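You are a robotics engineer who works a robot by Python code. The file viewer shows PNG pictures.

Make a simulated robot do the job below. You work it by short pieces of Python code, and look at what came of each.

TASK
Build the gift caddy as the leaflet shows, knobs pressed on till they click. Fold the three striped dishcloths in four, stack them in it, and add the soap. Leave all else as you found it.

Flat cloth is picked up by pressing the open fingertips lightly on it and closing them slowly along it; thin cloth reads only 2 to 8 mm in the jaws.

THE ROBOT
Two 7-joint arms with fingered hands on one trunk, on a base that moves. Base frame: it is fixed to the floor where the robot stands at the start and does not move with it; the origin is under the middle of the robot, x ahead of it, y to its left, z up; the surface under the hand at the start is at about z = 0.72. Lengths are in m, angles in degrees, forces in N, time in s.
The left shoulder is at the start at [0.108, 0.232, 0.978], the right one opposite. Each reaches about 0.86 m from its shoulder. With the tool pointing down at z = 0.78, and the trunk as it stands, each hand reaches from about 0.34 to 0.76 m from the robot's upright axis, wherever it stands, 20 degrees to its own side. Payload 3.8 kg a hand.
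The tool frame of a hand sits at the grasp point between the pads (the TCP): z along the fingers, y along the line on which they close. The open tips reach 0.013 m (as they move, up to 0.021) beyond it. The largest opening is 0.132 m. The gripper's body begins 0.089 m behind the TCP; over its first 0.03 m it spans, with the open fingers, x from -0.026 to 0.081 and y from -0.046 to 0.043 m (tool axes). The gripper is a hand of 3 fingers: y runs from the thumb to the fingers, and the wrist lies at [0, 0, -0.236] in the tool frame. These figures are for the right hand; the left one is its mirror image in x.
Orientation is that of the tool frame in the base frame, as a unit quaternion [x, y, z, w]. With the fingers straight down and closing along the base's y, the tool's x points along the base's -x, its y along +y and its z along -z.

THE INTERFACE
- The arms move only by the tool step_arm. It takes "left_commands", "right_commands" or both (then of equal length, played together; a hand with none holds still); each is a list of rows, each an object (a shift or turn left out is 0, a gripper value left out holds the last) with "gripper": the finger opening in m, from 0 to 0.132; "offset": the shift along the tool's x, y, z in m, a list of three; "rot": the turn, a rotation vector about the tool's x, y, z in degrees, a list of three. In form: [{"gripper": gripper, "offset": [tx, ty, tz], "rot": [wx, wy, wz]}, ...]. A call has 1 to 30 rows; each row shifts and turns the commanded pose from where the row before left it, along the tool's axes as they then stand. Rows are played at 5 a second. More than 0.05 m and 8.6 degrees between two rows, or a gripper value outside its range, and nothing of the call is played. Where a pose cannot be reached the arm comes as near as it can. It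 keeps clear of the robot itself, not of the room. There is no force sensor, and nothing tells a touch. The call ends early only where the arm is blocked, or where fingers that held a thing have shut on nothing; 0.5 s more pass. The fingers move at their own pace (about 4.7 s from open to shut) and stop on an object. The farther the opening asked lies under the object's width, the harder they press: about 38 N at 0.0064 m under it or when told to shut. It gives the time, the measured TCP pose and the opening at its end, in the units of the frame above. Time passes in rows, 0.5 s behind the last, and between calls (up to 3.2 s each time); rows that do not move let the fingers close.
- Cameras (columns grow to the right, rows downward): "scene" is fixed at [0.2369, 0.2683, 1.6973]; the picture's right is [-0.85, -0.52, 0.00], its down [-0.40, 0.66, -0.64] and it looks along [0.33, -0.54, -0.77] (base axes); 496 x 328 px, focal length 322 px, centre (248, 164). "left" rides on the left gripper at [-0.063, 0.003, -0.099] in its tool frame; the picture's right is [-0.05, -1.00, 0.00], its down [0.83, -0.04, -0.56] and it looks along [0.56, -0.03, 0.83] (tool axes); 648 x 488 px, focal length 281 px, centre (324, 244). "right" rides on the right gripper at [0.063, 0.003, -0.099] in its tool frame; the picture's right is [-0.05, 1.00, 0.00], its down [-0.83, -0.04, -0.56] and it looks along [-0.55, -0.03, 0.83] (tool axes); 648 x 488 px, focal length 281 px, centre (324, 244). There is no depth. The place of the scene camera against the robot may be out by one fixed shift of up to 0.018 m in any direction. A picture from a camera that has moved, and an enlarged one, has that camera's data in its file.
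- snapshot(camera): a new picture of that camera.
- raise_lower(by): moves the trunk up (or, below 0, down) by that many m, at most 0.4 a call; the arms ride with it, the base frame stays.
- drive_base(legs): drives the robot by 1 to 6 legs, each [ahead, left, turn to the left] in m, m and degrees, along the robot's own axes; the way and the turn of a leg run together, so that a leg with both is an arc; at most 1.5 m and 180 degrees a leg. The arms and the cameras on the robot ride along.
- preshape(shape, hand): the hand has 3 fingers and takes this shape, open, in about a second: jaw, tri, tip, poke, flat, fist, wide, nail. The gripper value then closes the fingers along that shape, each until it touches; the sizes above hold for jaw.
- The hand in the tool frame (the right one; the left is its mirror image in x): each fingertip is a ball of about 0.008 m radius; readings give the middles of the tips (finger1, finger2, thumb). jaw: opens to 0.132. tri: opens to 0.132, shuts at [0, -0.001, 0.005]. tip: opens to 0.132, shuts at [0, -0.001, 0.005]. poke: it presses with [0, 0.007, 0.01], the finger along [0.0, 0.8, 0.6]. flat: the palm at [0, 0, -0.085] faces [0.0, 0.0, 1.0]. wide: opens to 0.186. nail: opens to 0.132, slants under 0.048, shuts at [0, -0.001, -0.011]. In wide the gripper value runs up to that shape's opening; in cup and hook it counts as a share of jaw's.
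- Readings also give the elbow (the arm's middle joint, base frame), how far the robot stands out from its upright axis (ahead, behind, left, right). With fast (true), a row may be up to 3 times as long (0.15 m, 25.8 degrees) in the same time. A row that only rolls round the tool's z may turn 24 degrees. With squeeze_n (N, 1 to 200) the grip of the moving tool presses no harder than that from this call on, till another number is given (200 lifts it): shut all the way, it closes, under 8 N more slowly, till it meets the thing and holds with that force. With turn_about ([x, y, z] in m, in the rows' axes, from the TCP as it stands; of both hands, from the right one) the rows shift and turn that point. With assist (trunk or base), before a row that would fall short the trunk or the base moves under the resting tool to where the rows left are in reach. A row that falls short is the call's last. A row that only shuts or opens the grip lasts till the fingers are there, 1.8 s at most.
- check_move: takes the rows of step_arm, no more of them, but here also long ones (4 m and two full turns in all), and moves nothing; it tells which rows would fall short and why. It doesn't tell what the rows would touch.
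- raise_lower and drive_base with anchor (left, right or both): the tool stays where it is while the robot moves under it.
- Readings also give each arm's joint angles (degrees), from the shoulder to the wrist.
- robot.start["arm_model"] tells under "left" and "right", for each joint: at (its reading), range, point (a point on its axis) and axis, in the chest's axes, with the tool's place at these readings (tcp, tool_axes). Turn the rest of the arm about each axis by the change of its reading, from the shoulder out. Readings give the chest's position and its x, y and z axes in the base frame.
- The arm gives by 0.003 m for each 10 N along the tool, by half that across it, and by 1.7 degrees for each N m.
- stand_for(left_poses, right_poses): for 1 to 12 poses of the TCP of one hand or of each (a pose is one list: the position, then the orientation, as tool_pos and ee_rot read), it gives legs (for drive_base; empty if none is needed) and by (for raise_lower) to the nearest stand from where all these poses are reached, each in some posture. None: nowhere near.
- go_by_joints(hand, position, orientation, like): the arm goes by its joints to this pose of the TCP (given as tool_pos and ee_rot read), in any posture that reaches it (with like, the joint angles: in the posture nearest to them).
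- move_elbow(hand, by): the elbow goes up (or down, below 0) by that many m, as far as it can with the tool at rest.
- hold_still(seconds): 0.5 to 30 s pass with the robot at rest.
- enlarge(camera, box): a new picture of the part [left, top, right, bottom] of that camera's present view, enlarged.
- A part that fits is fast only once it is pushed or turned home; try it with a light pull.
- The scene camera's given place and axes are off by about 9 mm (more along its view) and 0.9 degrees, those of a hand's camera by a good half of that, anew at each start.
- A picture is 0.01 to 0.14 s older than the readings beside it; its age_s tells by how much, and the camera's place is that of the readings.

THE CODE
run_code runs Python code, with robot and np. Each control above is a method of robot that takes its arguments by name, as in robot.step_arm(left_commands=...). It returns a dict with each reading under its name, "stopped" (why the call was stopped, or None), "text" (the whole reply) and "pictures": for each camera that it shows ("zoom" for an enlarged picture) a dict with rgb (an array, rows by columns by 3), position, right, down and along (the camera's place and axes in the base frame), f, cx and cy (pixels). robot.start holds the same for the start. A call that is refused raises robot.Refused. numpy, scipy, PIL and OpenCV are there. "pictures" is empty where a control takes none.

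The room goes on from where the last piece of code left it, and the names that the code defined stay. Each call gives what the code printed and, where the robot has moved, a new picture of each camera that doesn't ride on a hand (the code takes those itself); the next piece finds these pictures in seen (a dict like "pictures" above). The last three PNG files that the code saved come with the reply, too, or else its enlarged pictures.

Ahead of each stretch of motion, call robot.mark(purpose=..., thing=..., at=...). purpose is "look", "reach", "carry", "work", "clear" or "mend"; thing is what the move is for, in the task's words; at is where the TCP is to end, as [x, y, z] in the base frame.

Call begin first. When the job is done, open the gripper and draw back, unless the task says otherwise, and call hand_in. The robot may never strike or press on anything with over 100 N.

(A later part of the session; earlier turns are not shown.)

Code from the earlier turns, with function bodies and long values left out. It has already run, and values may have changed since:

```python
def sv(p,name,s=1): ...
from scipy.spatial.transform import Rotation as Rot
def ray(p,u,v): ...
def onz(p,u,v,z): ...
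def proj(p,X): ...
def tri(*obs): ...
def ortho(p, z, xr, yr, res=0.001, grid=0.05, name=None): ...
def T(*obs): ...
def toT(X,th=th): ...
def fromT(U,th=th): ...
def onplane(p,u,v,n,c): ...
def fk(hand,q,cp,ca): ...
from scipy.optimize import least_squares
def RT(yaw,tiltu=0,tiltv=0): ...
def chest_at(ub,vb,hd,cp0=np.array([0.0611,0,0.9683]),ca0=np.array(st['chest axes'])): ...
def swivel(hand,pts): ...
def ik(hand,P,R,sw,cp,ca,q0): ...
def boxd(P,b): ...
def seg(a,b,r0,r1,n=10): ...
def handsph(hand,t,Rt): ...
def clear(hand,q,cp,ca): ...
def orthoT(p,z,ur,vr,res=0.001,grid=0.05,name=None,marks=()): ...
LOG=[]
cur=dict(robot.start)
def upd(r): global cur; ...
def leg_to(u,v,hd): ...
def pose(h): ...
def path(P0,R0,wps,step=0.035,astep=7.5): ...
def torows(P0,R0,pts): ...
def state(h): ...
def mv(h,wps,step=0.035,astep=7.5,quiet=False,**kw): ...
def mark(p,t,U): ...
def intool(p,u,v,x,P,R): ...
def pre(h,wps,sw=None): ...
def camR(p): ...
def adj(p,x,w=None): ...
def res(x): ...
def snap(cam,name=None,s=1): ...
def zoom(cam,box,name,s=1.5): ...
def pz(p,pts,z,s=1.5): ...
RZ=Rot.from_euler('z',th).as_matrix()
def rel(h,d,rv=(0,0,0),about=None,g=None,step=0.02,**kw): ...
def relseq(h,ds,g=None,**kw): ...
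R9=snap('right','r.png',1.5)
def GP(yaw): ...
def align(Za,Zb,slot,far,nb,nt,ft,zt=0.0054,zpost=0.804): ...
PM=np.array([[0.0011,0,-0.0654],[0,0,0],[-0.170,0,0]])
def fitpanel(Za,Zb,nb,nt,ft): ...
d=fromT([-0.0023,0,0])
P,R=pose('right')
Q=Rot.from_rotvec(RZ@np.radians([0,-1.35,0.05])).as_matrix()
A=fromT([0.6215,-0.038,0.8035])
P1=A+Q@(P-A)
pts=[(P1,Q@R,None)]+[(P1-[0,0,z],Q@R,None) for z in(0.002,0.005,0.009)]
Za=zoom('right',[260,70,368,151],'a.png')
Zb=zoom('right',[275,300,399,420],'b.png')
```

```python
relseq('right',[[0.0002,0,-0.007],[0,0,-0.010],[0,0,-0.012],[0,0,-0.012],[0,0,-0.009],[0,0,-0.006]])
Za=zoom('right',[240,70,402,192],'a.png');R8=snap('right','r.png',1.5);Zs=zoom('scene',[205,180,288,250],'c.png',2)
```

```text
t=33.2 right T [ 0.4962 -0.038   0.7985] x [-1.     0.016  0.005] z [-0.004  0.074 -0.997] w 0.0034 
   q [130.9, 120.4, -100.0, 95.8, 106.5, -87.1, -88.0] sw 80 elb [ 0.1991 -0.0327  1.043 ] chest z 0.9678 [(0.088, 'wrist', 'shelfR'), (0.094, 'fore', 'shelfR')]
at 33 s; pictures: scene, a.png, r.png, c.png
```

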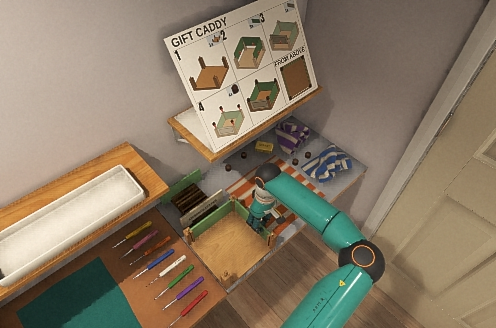

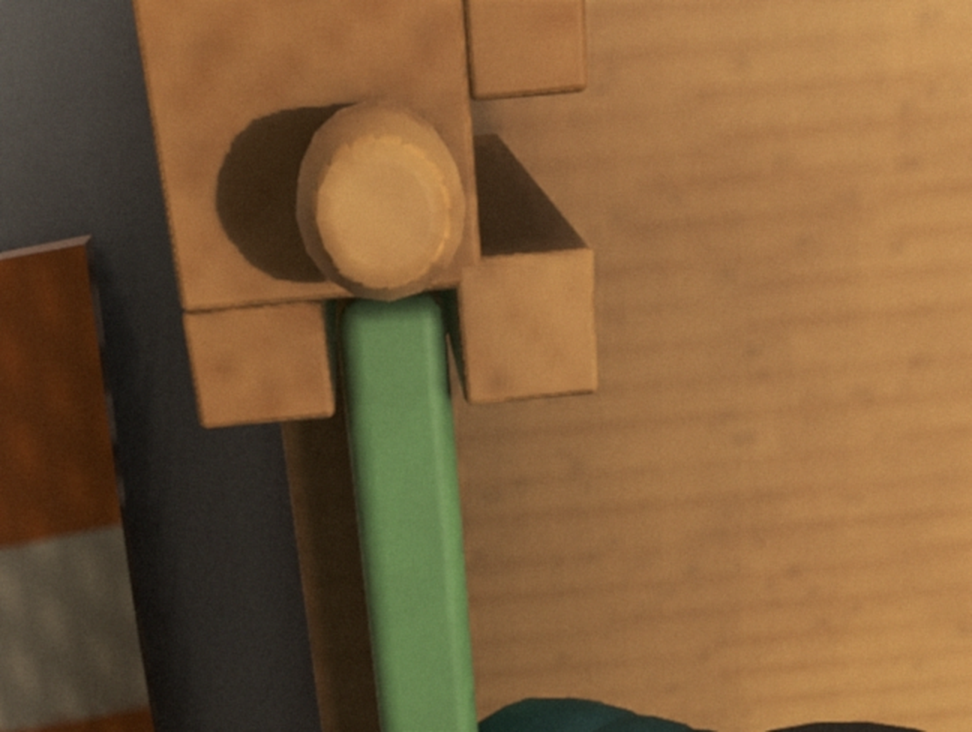

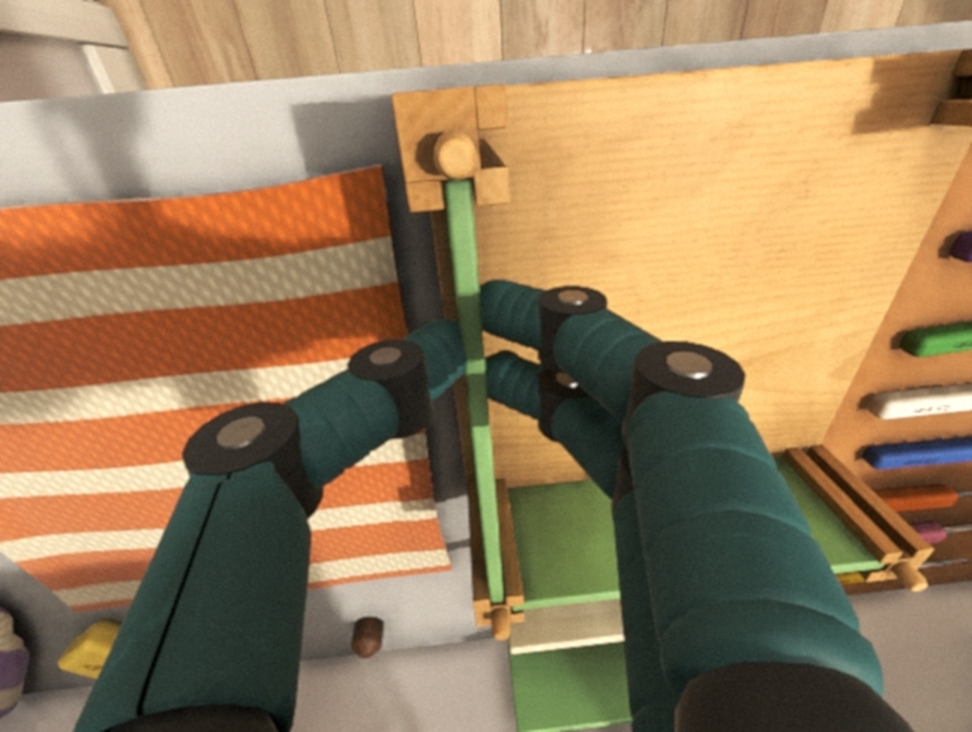

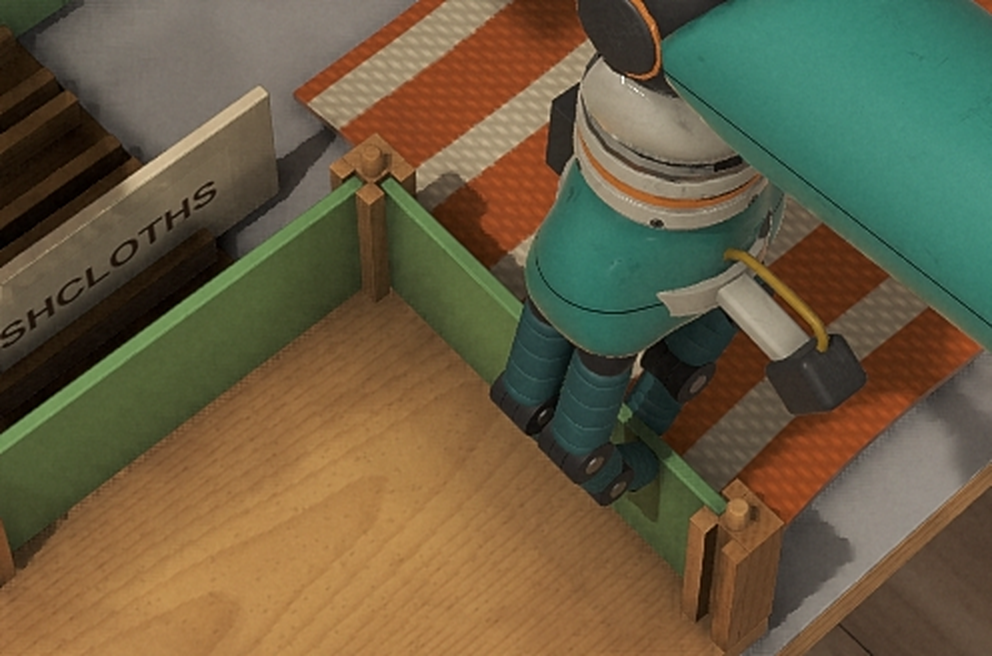

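```python
print('g3',pz(R9,[(620,149),(578,545)],0.798),'wall',pz(R9,[(626,57),(566,640)],0.725))
# finger joints with calibrated camera (tool frame), opening 0.0185
k=[i for i,l in enumerate(LOG) if abs(l['time']-21.7)<0.06][0];l=LOG[k]
P9=np.array(l['right_tool_pos']);Q9=Rot.from_quat(l['right_ee_rot']).as_matrix()
for n,(u,v,x) in dict(f_dip=(609,297,0.021),f_pip=(731,368,0.022),t_dip=(355,358,0.009),t_pip=(209,438,0.010),f_dip_out=(646,303,0.02),f_dip_in=(576,300,0.02),f_pip_out=(790,385,0.021),f_pip_in=(672,372,0.021)).items():
    print(n,intool(R9,u/1.5,v/1.5,x,P9,Q9))
print(l['right_fingertips'])
print('rack',pz(R9,[(340,243),(360,240),(377,240),(393,238)],0.748),pz(R9,[(277,230),(560,209)],0.733))
P,R=pose('right')
mark('clear','green panel',[0.496,-0.038,0.83])
r=upd(robot.step_arm(right_commands=torows(P,R,[(P+[0,0,-0.0005],R,None),(P+[0,0,-0.0005],R,0.022)])))
W=[([0.496,-0.038,0.83],None,0.022,0.02),([0.53,0.02,0.86],RT(140,15),0.022),([0.62,0.085,0.865],RT(95,40),0.022),([0.70,0.092,0.855],RT(90,48),0.022),([0.77,0.092,0.835],RT(90,48),0.022),([0.802,0.092,0.805],RT(90,48),0.022)]
pre('right',W)
```

```text
g3 [[ 0.81034  0.13858]
 [ 0.81101 -0.03049]] wall [[ 0.833    0.16082]
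 [ 0.83435 -0.29369]]
f_dip [ 0.021   0.0324 -0.0128]
f_pip [ 0.022   0.0446 -0.0451]
t_dip [ 0.009  -0.0295 -0.015 ]
t_pip [ 0.01   -0.0501 -0.0435]
f_dip_out [ 0.02    0.0405 -0.0148]
f_dip_in [ 0.02    0.0251 -0.0113]
f_pip_out [ 0.021   0.0522 -0.0492]
f_pip_in [ 0.021   0.0354 -0.0441]
[[0.0119, 0.0171, 0.0047], [-0.0115, 0.0167, 0.005], [0.0001, -0.0182, 0.0046]]
rack [[0.71821 0.10528]
 [0.72629 0.10595]
 [0.73295 0.10551]
 [0.73938 0.10588]] [[0.68871 0.10824]
 [0.80888 0.1093 ]]
worst (0.046, 'wrist', 'shelfR', array([0.77 , 0.092, 0.835])) end q [100.  92. -69.  92.  69. -40.  39.]
at 34 s; pictures: scene
```

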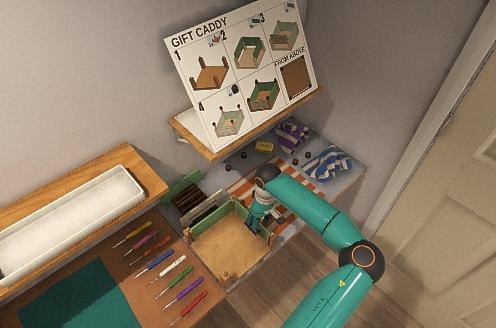

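```python
mark('reach','green panel',[0.8066,0.092,0.7833])
W=[([0.496,-0.038,0.83],None,0.022,0.02),([0.53,0.02,0.86],RT(140,15),0.0185),([0.62,0.085,0.862],RT(95,38),0.0185),([0.70,0.092,0.85],RT(90,42),0.0185),([0.77,0.092,0.833],RT(90,42),0.0185),([0.804,0.092,0.806],RT(90,42),0.0185,0.02)]
r=mv('right',W)
R12=snap('right','r.png',1.5);Za=zoom('right',[250,130,450,280],'a.png')
```

```text
t=39.6 right T [0.8043 0.0923 0.8054] x [-0.005  1.    -0.003] z [ 0.667  0.001 -0.745] w 0.0179 
   q [127.1, 89.4, -101.7, 86.4, 83.0, -38.6, 32.8] sw 70 elb [0.3638 0.0172 1.043 ] chest z 0.9684 [(0.042, 'fore', 'shelfR'), (0.05, 'wrist', 'shelfL')]
at 40 s; pictures: scene, r.png, a.png
```

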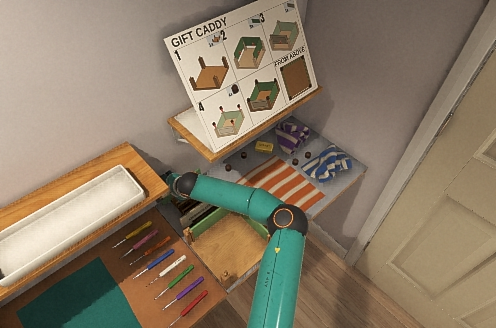

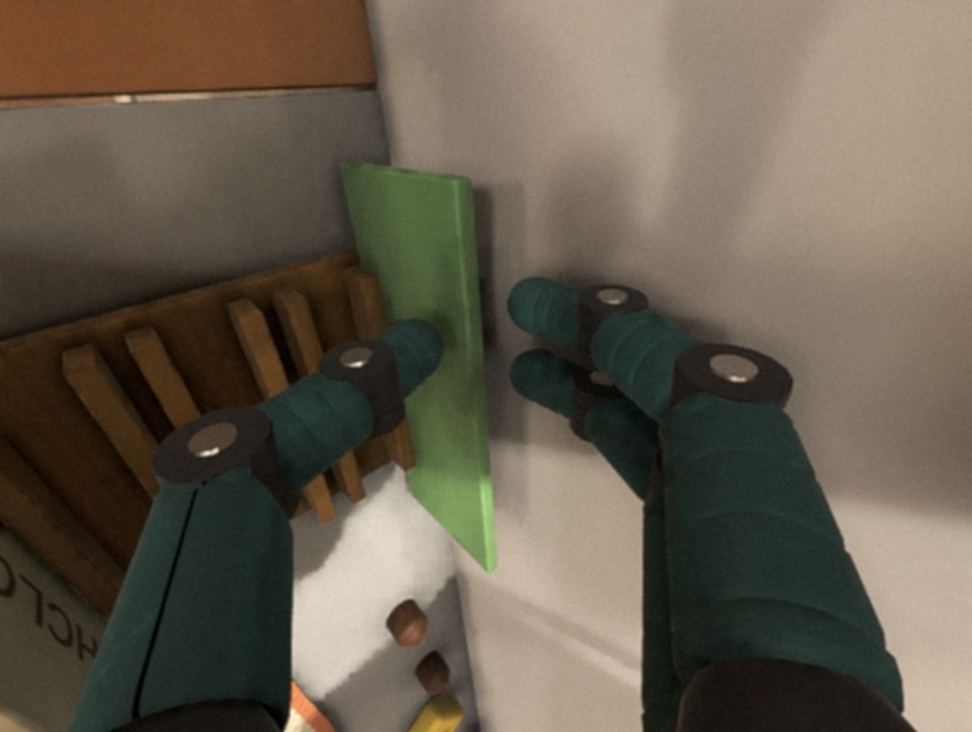

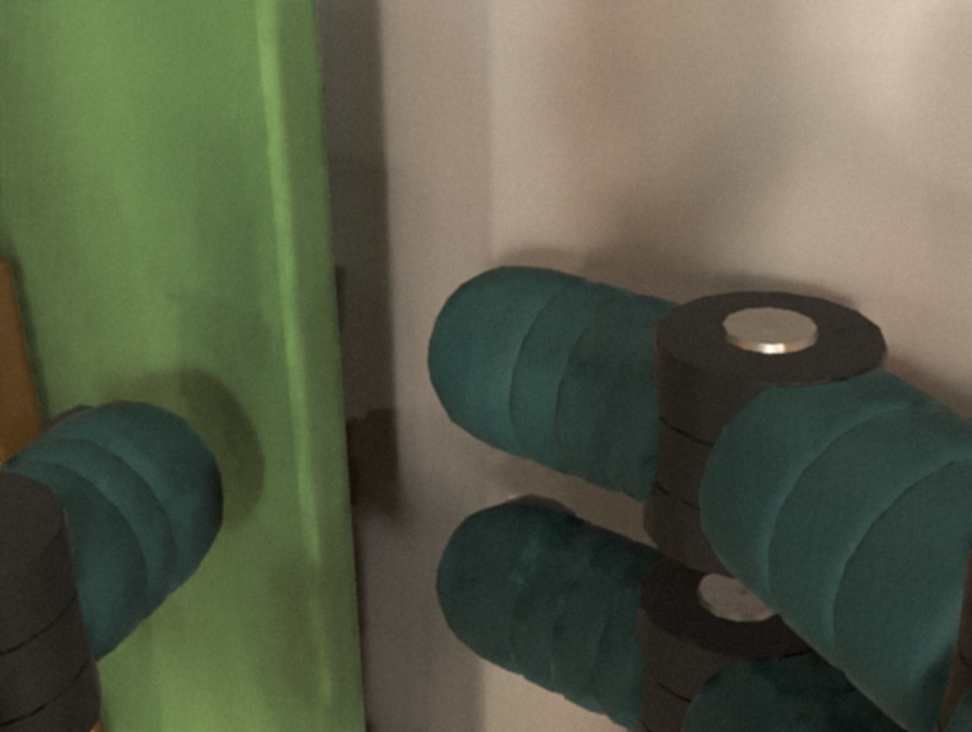

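```python
Zb=zoom('right',[215,85,345,183],'b.png');Zc=zoom('right',[260,300,390,398],'c.png')
M=np.array([[0.8135,0.139,0.798],[0.8135,-0.031,0.798],[0.8079,0.140,0.7326],[0.833,0.1605,0.725]]);uv=np.array([(470,179),(496,570),(341,165),(375,87)])
s=least_squares(lambda d:(proj(R12,fromT(M+d))*1.5-uv).ravel(),np.zeros(3),x_scale=0.01);print(s.x.round(4),s.fun.round(1))
P,R=pose('right');print(toT(P+np.array(cur['right_fingertips'])@R.T))
```

```text
[-0.0016 -0.0032  0.0003] [ 2.3  2.9  0.1 -1.9 -5.5 -3.2  2.5  0.7]
[[0.8206 0.1046 0.8129]
 [0.82   0.0807 0.8133]
 [0.7934 0.092  0.7904]]
at 40 s; pictures: b.png, c.png
```

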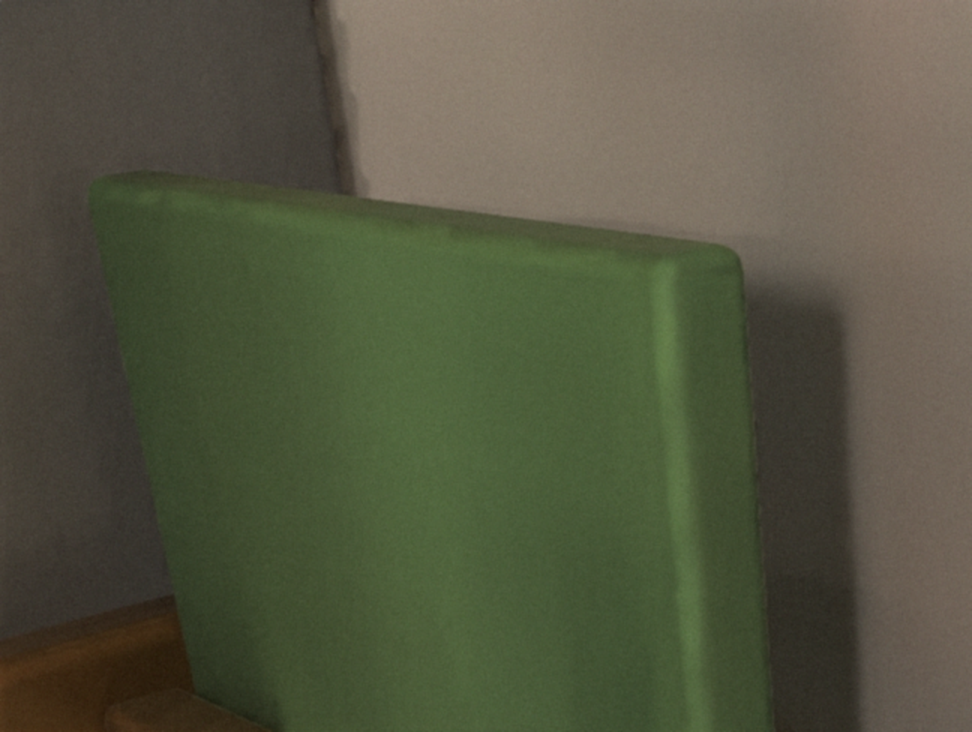

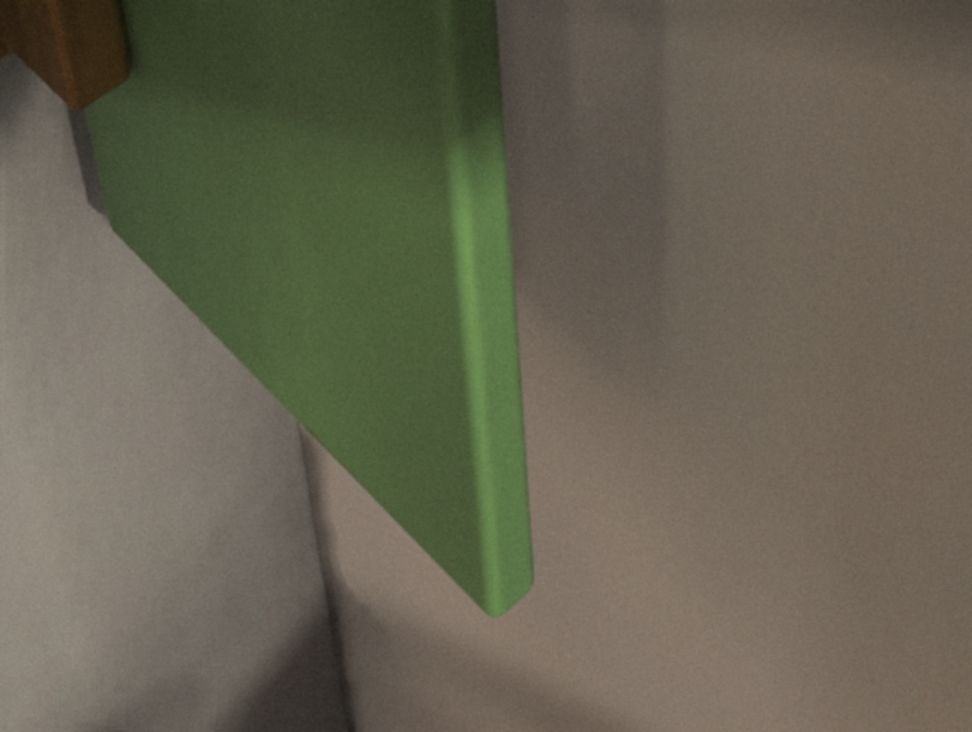

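```python
relseq('right',[[0.0005,-0.002,-0.005],[0,0,-0.006],[0,0,-0.006],[0,0,-0.006]])
R13=snap('right','r.png',1.5);Za=zoom('right',[250,130,450,280],'a.png')
```

```text
t=40.8 right T [0.8047 0.0905 0.7828] x [-0.004  1.    -0.005] z [ 0.67  -0.001 -0.743] w 0.0179 
   q [124.4, 88.7, -102.0, 86.2, 81.0, -35.7, 34.6] sw 68 elb [0.3665 0.018  1.0361] chest z 0.9684 [(0.054, 'fore', 'shelfR'), (0.055, 'palm', 'wall')]
at 41 s; pictures: scene, r.png, a.png
```

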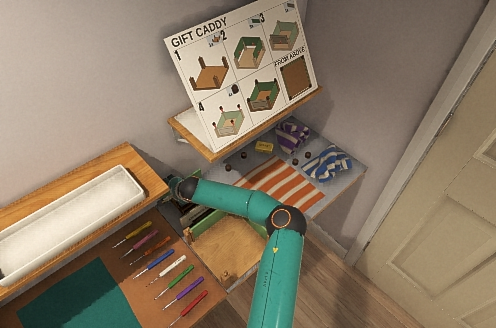

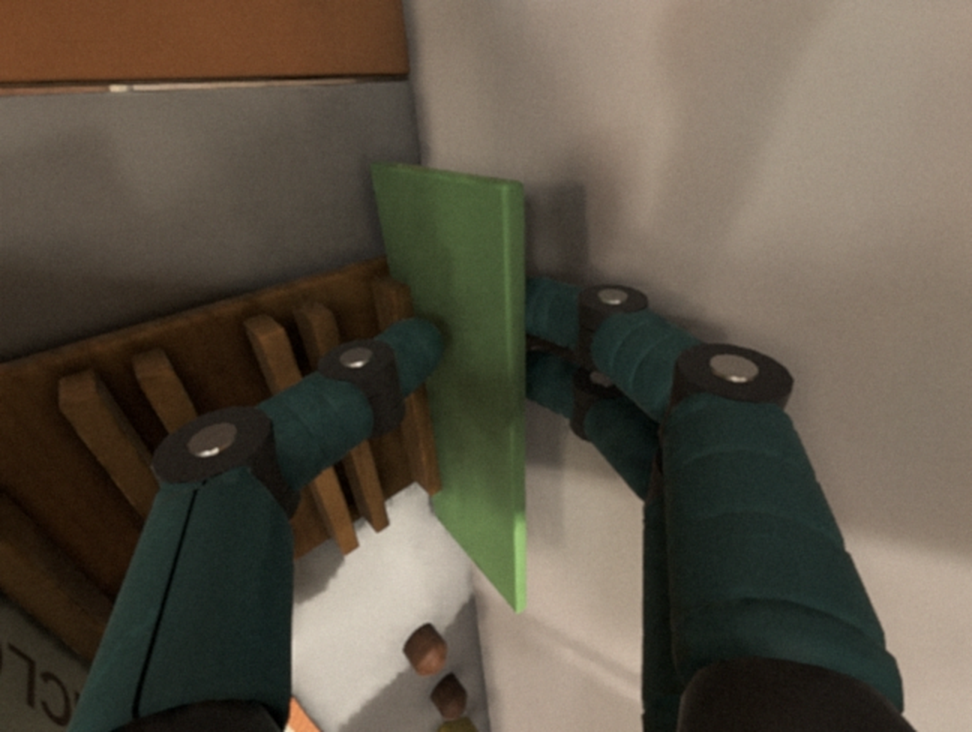

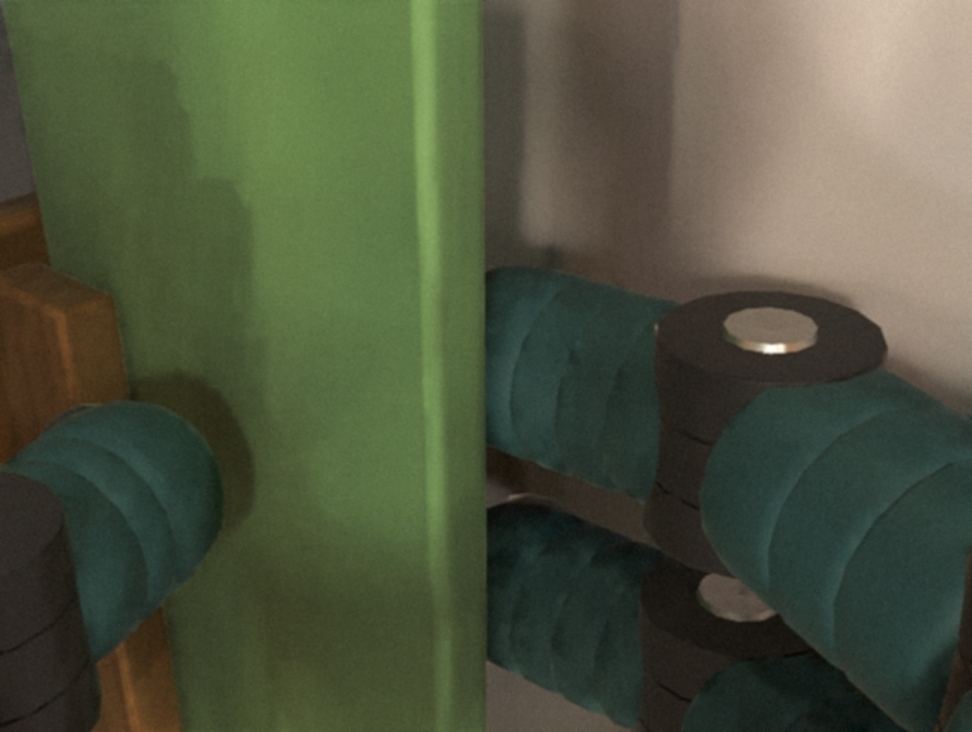

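```python
P,R=pose('right');P1=P+fromT([-0.0015,0,0])
r=upd(robot.step_arm(right_commands=torows(P,R,[(P1,R,0.0),(P1,R,0.0),(P1,R,0.0)]),squeeze_n=4));state('right');print(cur['right_fingertips'])
R13=snap('right','r.png',1.5);Za=zoom('right',[250,130,450,280],'a.png')
```

```text
t=41.9 right T [0.8035 0.0905 0.7828] x [-0.004  1.    -0.006] z [ 0.668 -0.002 -0.744] w 0.0045 
   q [124.4, 88.9, -102.0, 86.5, 80.9, -35.8, 34.7] sw 68 elb [0.3659 0.0167 1.036 ] chest z 0.9684 [(0.054, 'fore', 'shelfR'), (0.056, 'palm', 'wall')]
[[0.0121, 0.013, 0.0064], [-0.0119, 0.013, 0.0056], [0.0, -0.0097, 0.0044]]
at 42 s; pictures: scene, r.png, a.png
```

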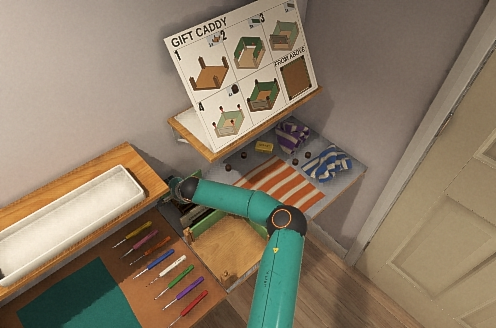

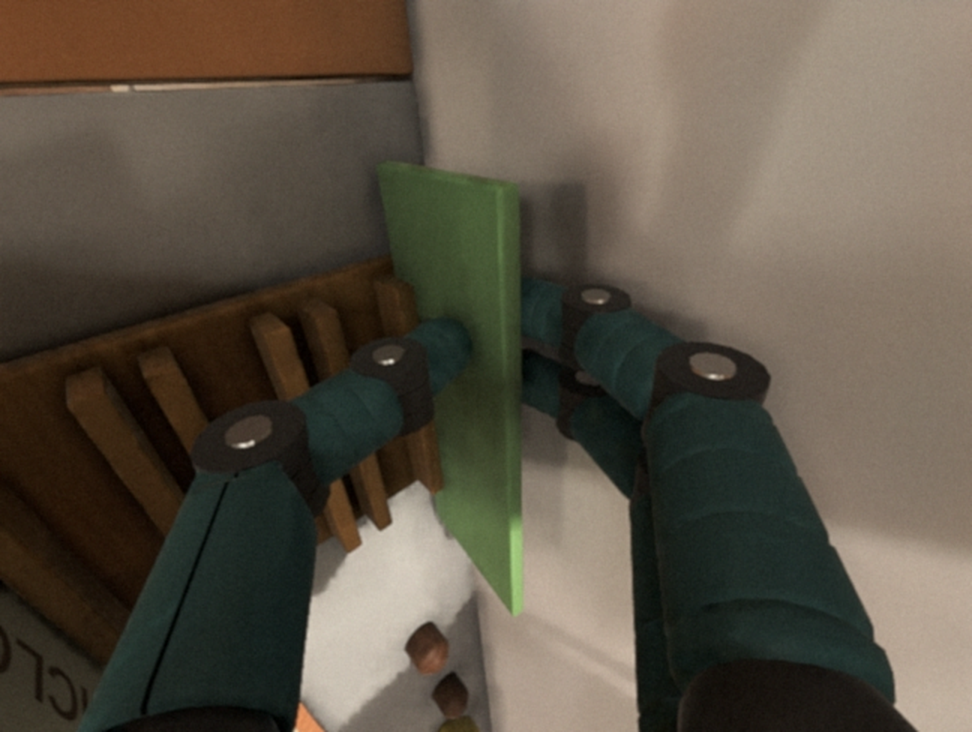

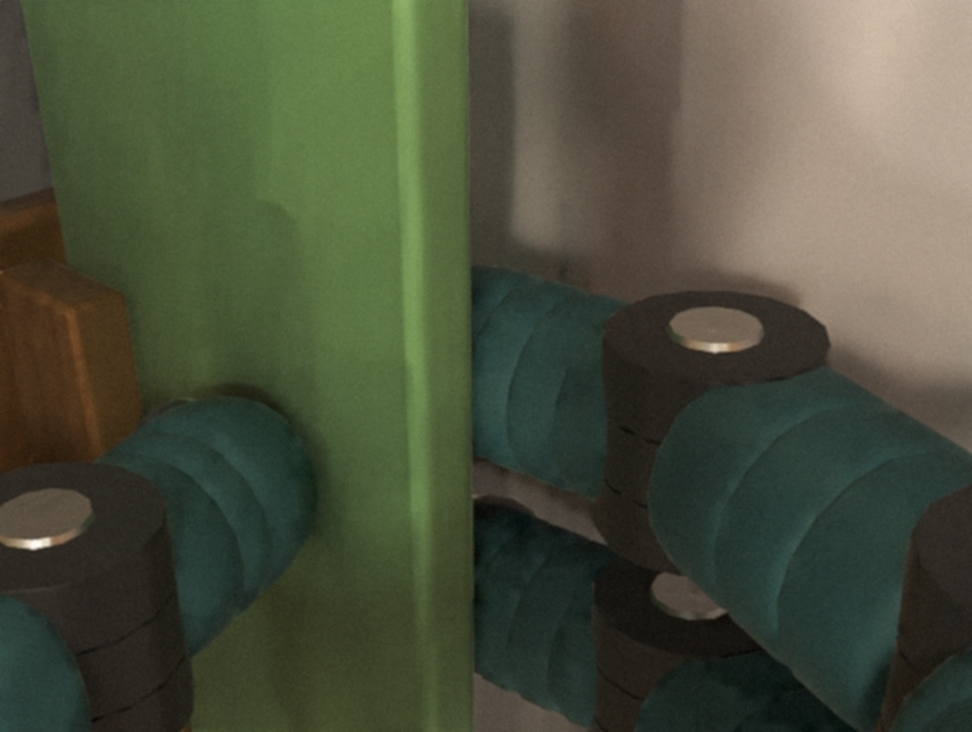

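```python
mark('carry','green panel',[0.497,0.147,0.798])
relseq('right',[[-0.0004,0,0.004],[-0.0006,0,0.005],[-0.001,0,0.005],[-0.002,0,0.005],[-0.004,0,0.005]])
print(cur['right_fingertips'])
R14=snap('right','r.png',1.5)
```

```text
t=43.3 right T [0.7946 0.0907 0.8067] x [-0.003  1.    -0.004] z [ 0.666 -0.001 -0.746] w 0.0036 
   q [128.9, 91.2, -103.6, 88.9, 82.5, -38.6, 33.7] sw 70 elb [0.3552 0.0136 1.0459] chest z 0.9678 [(0.042, 'fore', 'shelfR'), (0.048, 'wrist', 'shelfR')]
[[0.0122, 0.01, 0.0049], [-0.012, 0.0113, 0.0057], [0.0, -0.0097, 0.0044]]
at 43 s; pictures: scene, r.png
```

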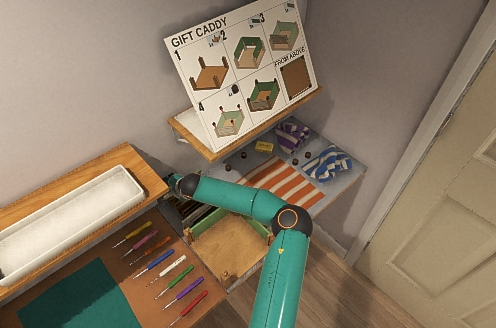

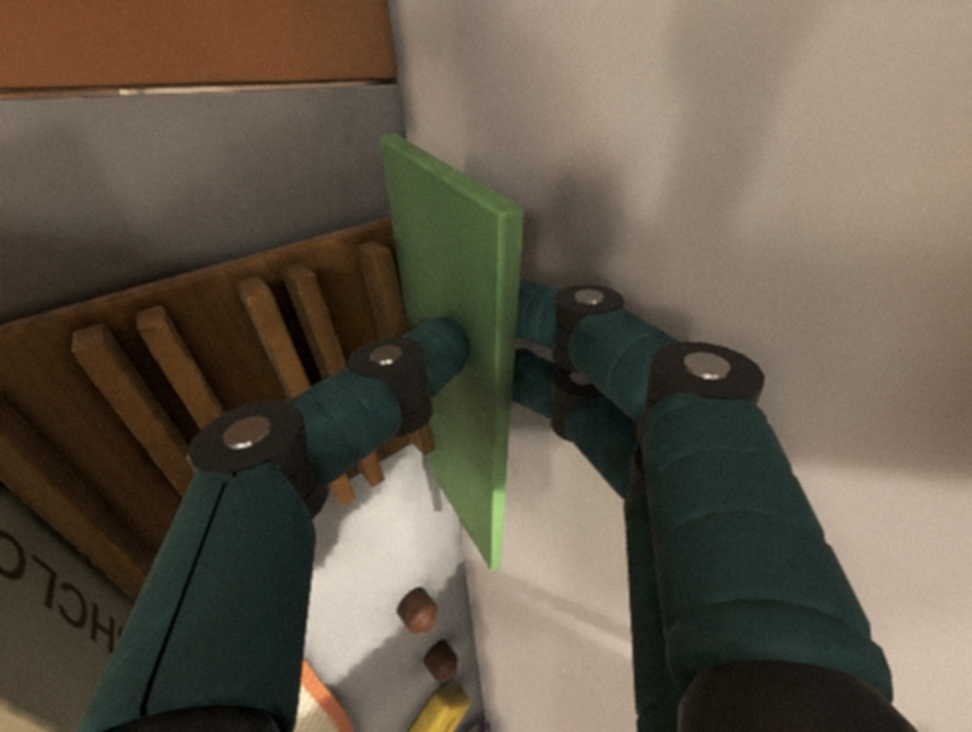

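```python
def fitp(obs,prior=None):
    """obs: list of (picture,(u,v) at 1.5x, model point in panel coords (along toward near end from near top, lateral(-y), up))"""
    P,R=pose('right')
    def pts(x,M0):
        M=R@np.diag([1,-1,-1.])@Rot.from_rotvec(x[3:]).as_matrix()
        return P+R@x[:3]+np.array(M0)@M.T
    def f(x):
        o=np.concatenate([proj(p,pts(x,m))*1.5-uv for p,uv,m in obs])
        c=pts(x,[-0.046,0,-0.015]);n=pts(x,[-0.046,1,-0.015])-c
        tips=P+np.array(cur['right_fingertips'])@R.T;mid=(tips[0]+tips[1]+2*tips[2])/4
        return np.r_[o,((mid-c)@n)/0.0005]
    s=least_squares(f,[0.046,0,-0.0054,0,0,0],x_scale=0.01)
    X=toT(pts(s.x,[[0,0,-0.0654],[0,0,0],[-0.172,0,0],[-0.172,0,-0.0654]]))
    print('in hand',s.x[:3].round(4),np.degrees(s.x[3:]).round(2),'res',s.fun.round(1));print('nb',X[0],'nt',X[1],'ft',X[2],'fb',X[3])
    M=R@np.diag([1,-1,-1.])@Rot.from_rotvec(s.x[3:]).as_matrix()
    print('pinch in panel',(M.T@(P+R@[0,0,0.005]-pts(s.x,[0,0,0]))).round(4))
    return X,M
X,M=fitp([(R14,(392,136),[0,0,-0.0654]),(R14,(511,208),[0,0,0]),(R14,(496,569),[-0.1715,0,0])])
Zs=zoom('scene',[150,165,233,220],'c.png',2)
```

```text
in hand [ 0.0423  0.0097 -0.0143] [30.3  -8.97 -0.84] res [ 0.2  0.5  0.2 -0.3  0.1 -0.4 -1.1]
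nb [0.8047 0.1428 0.7603] nt [0.7921 0.1331 0.8237] ft [ 0.8023 -0.0369  0.7996] fb [ 0.8149 -0.0272  0.7362]
pinch in panel [-0.0452 -0.0002 -0.0149]
at 43 s; pictures: c.png
```

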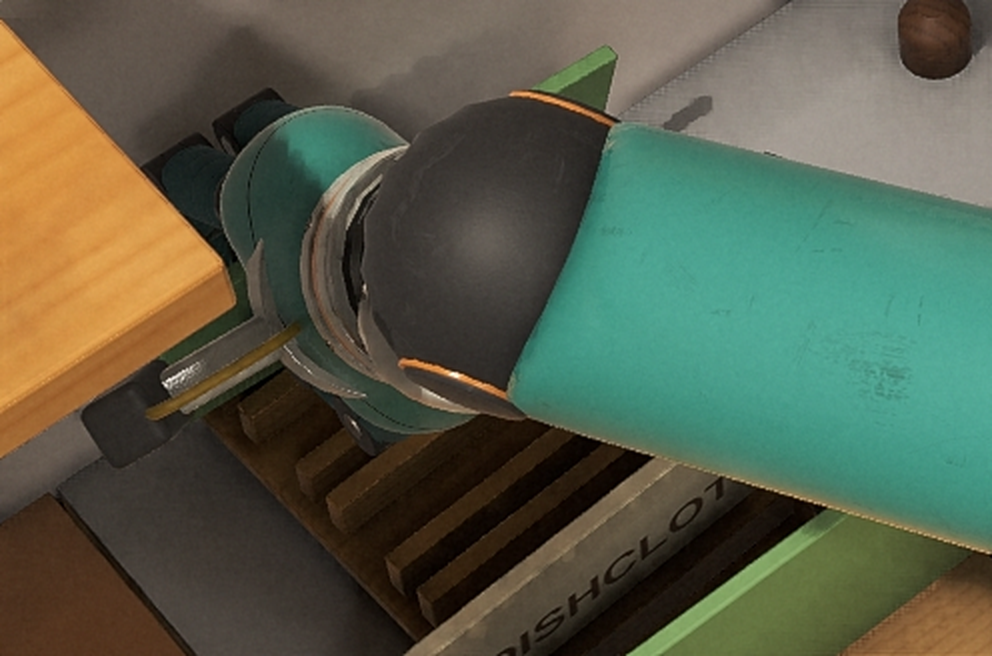

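```python
P,R=pose('right')
def rotT(rv): return Rot.from_rotvec(RZ@np.radians(rv)).as_matrix()
pts=[(P,R,0.0),(P+fromT([-0.001,0,0.001]),rotT([-3,0,0])@R,0.0),(P+fromT([-0.003,0,0.003]),rotT([-6,0,0])@R,0.0),(P+fromT([-0.007,0,0.007]),rotT([-8,0,0])@R,0.0),(P+fromT([-0.015,0,0.012]),rotT([-8,0,0])@R,0.0)]
r=upd(robot.step_arm(right_commands=torows(P,R,pts),squeeze_n=10));state('right');print(cur['right_fingertips'])
R15=snap('right','r.png',1.5)
```

```text
t=44.8 right T [0.781  0.0914 0.8197] x [ 0.     0.99  -0.138] z [ 0.669 -0.103 -0.736] w 0.0028 
   q [131.4, 92.5, -103.5, 95.1, 71.1, -45.4, 40.4] sw 71 elb [0.3489 0.0107 1.0518] chest z 0.9678 [(0.025, 'wrist', 'shelfL'), (0.031, 'fore', 'shelfL')]
[[0.0122, 0.0113, 0.006], [-0.012, 0.0115, 0.0057], [-0.0004, -0.0076, 0.0028]]
at 45 s; pictures: scene, r.png
```

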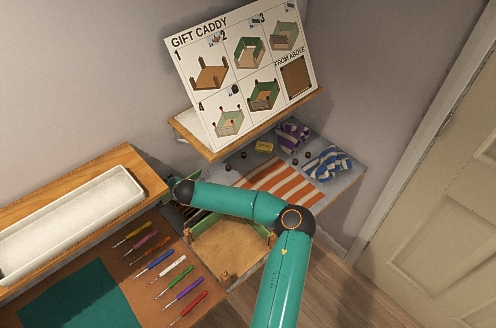

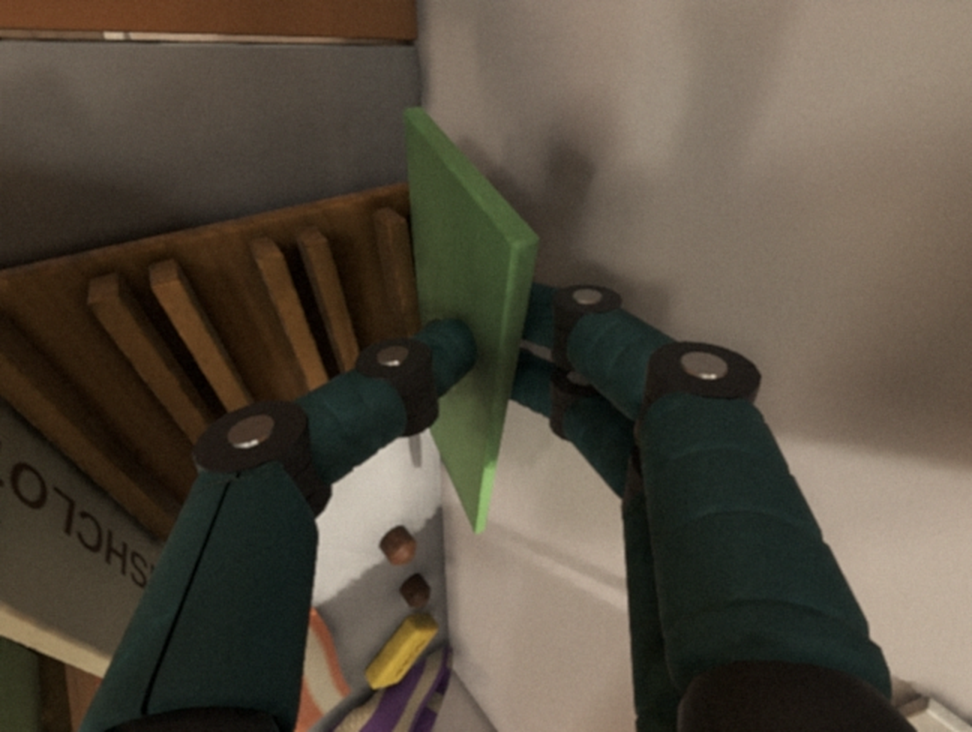

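```python
X,M=fitp([(R15,(414,109),[0,0,-0.0654]),(R15,(526,238),[0,0,0]),(R15,(480,532),[-0.1715,0,0])])
Zs=zoom('scene',[150,165,233,220],'c.png',2);Zb=zoom('right',[230,230,390,380],'b.png')
```

```text
in hand [ 0.0383  0.0121 -0.0218] [ 24.9  -18.48  -2.7 ] res [ 0.3  0.6  0.3 -0.4  0.3 -0.6 -1.8]
nb [0.7932 0.1451 0.7767] nt [0.7754 0.1328 0.8384] ft [ 0.7951 -0.0358  0.8105] fb [ 0.8129 -0.0235  0.7488]
pinch in panel [-0.0457  0.0006 -0.0157]
at 45 s; pictures: c.png, b.png
```

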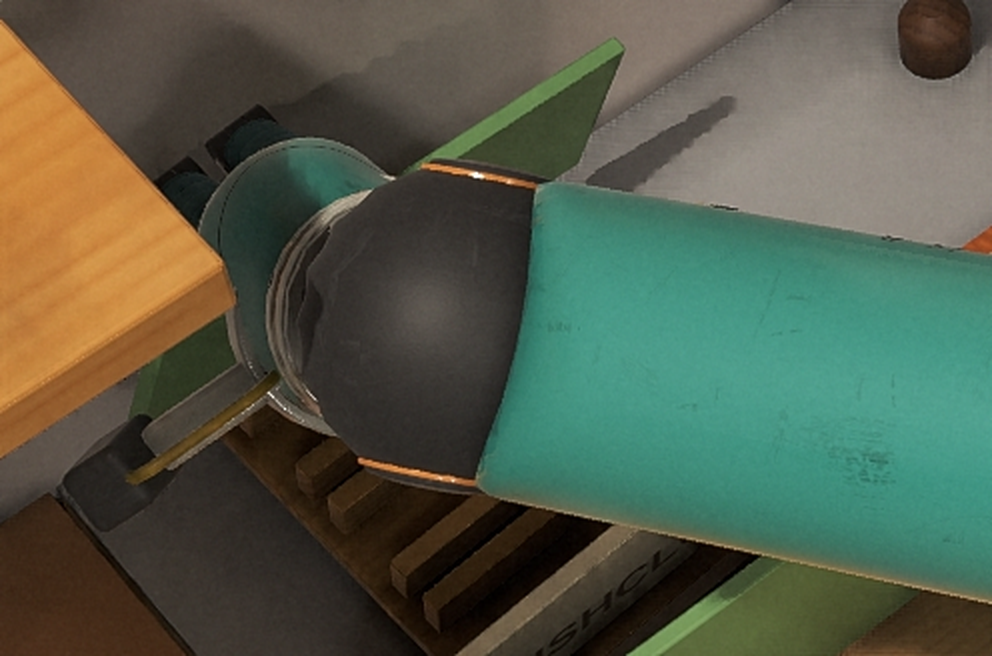

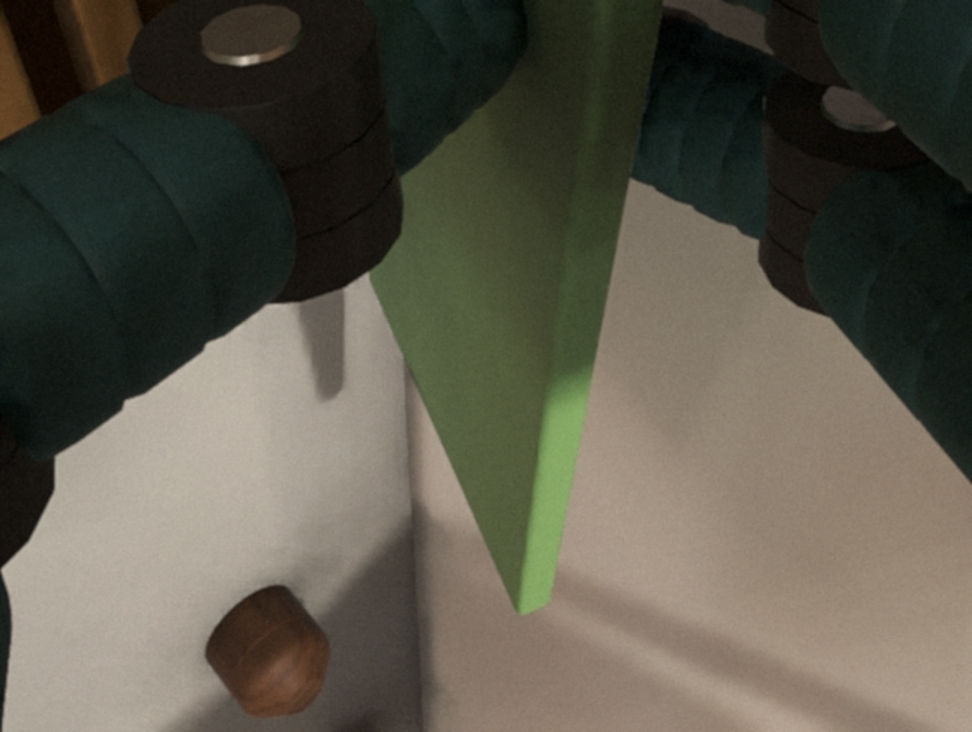

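```python
W=[([0.772,0.088,0.83],None,None,0.012),([0.748,0.078,0.845],None,None,0.02)]
W2=[([0.725,0.072,0.872],None,0.0),([0.70,0.07,0.90],None,0.0)]
pre('right',W+W2)
r=mv('right',W)
R16=snap('right','a.png',1.5)
r=mv('right',W2,step=0.02,squeeze_n=30);print(cur['right_fingertips'])
R17=snap('right','r.png',1.5)
```

```text
ik [0.7  0.07 0.9 ] 0.01 11 [ 170.  107. -130.  108.   76.  -57.   33.]
worst (0.021, 'wrist', 'shelfL', array([0.772, 0.088, 0.83 ])) end q [ 170.  107. -130.  108.   76.  -57.   33.]
t=46.0 right T [0.7475 0.078  0.8442] x [-0.001  0.991 -0.136] z [ 0.669 -0.1   -0.736] w 0.0028 
   q [133.5, 99.5, -101.5, 101.4, 72.4, -49.2, 37.7] sw 75 elb [ 0.3131 -0.0059  1.0551] chest z 0.9677 [(0.03, 'wrist', 'shelfL'), (0.036, 'fore', 'shelfL')]
t=47.3 right T [0.6993 0.0702 0.9005] x [ 0.002  0.991 -0.135] z [ 0.669 -0.101 -0.736] w 0.0031 
   q [138.2, 108.3, -95.8, 108.8, 77.1, -58.8, 32.8] sw 83 elb [ 0.2654 -0.0209  1.0569] chest z 0.9677 [(0.031, 'wrist', 'shelfR'), (0.036, 'palm', 'shelfR')]
[[0.0124, 0.0097, 0.0044], [-0.012, 0.0085, 0.0048], [0.0003, -0.0069, 0.0035]]
at 47 s; pictures: scene, a.png, r.png
```

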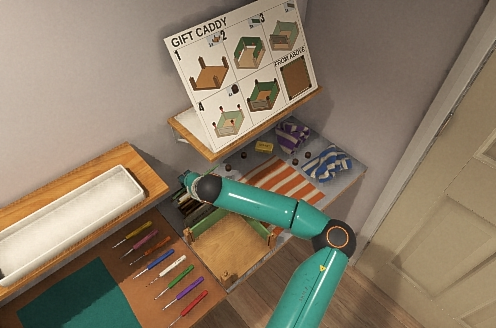

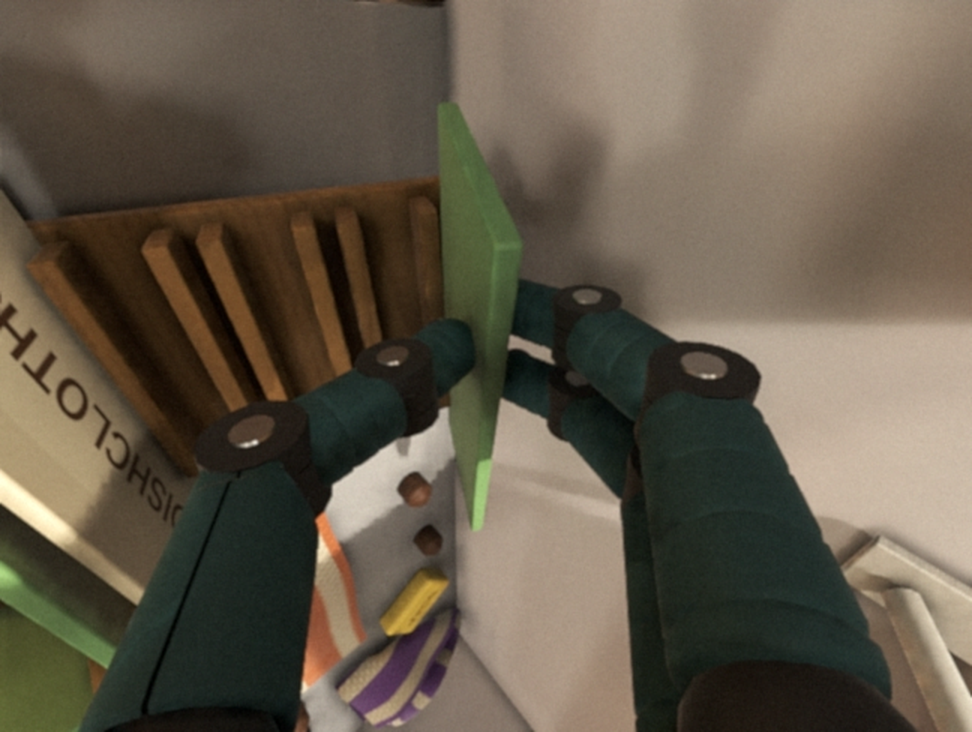

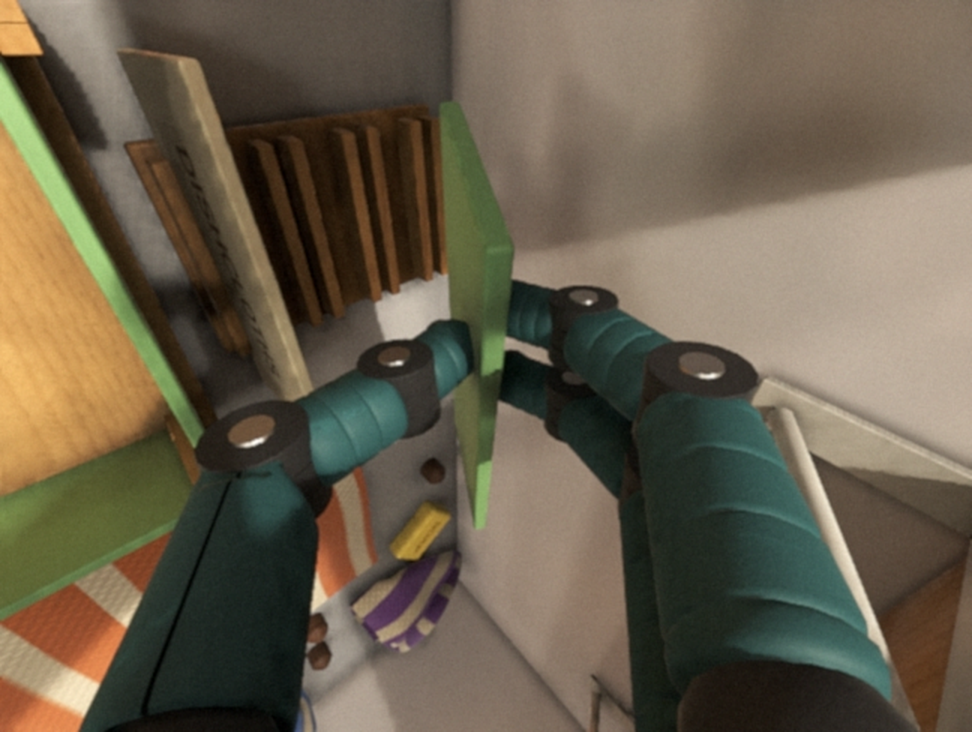

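```python
Za=zoom('right',[250,55,410,175],'a.png');Zb=zoom('right',[270,290,378,371],'b.png')
X,M=fitp([(R17,(449,103),[0,0,-0.0654]),(R17,(500,245),[0,0,0]),(R17,(480,528),[-0.1715,0,0])])
```

```text
in hand [ 0.0385  0.0069 -0.025 ] [ 10.99 -19.28  -2.87] res [ 0.2  0.2  0.2 -0.1  0.3 -0.2 -1.2]
nb [0.7197 0.1259 0.863 ] nt [0.6878 0.1115 0.9183] ft [ 0.7144 -0.056   0.89  ] fb [ 0.7463 -0.0417  0.8347]
pinch in panel [-0.0466  0.0003 -0.0161]
at 47 s; pictures: a.png, b.png
```

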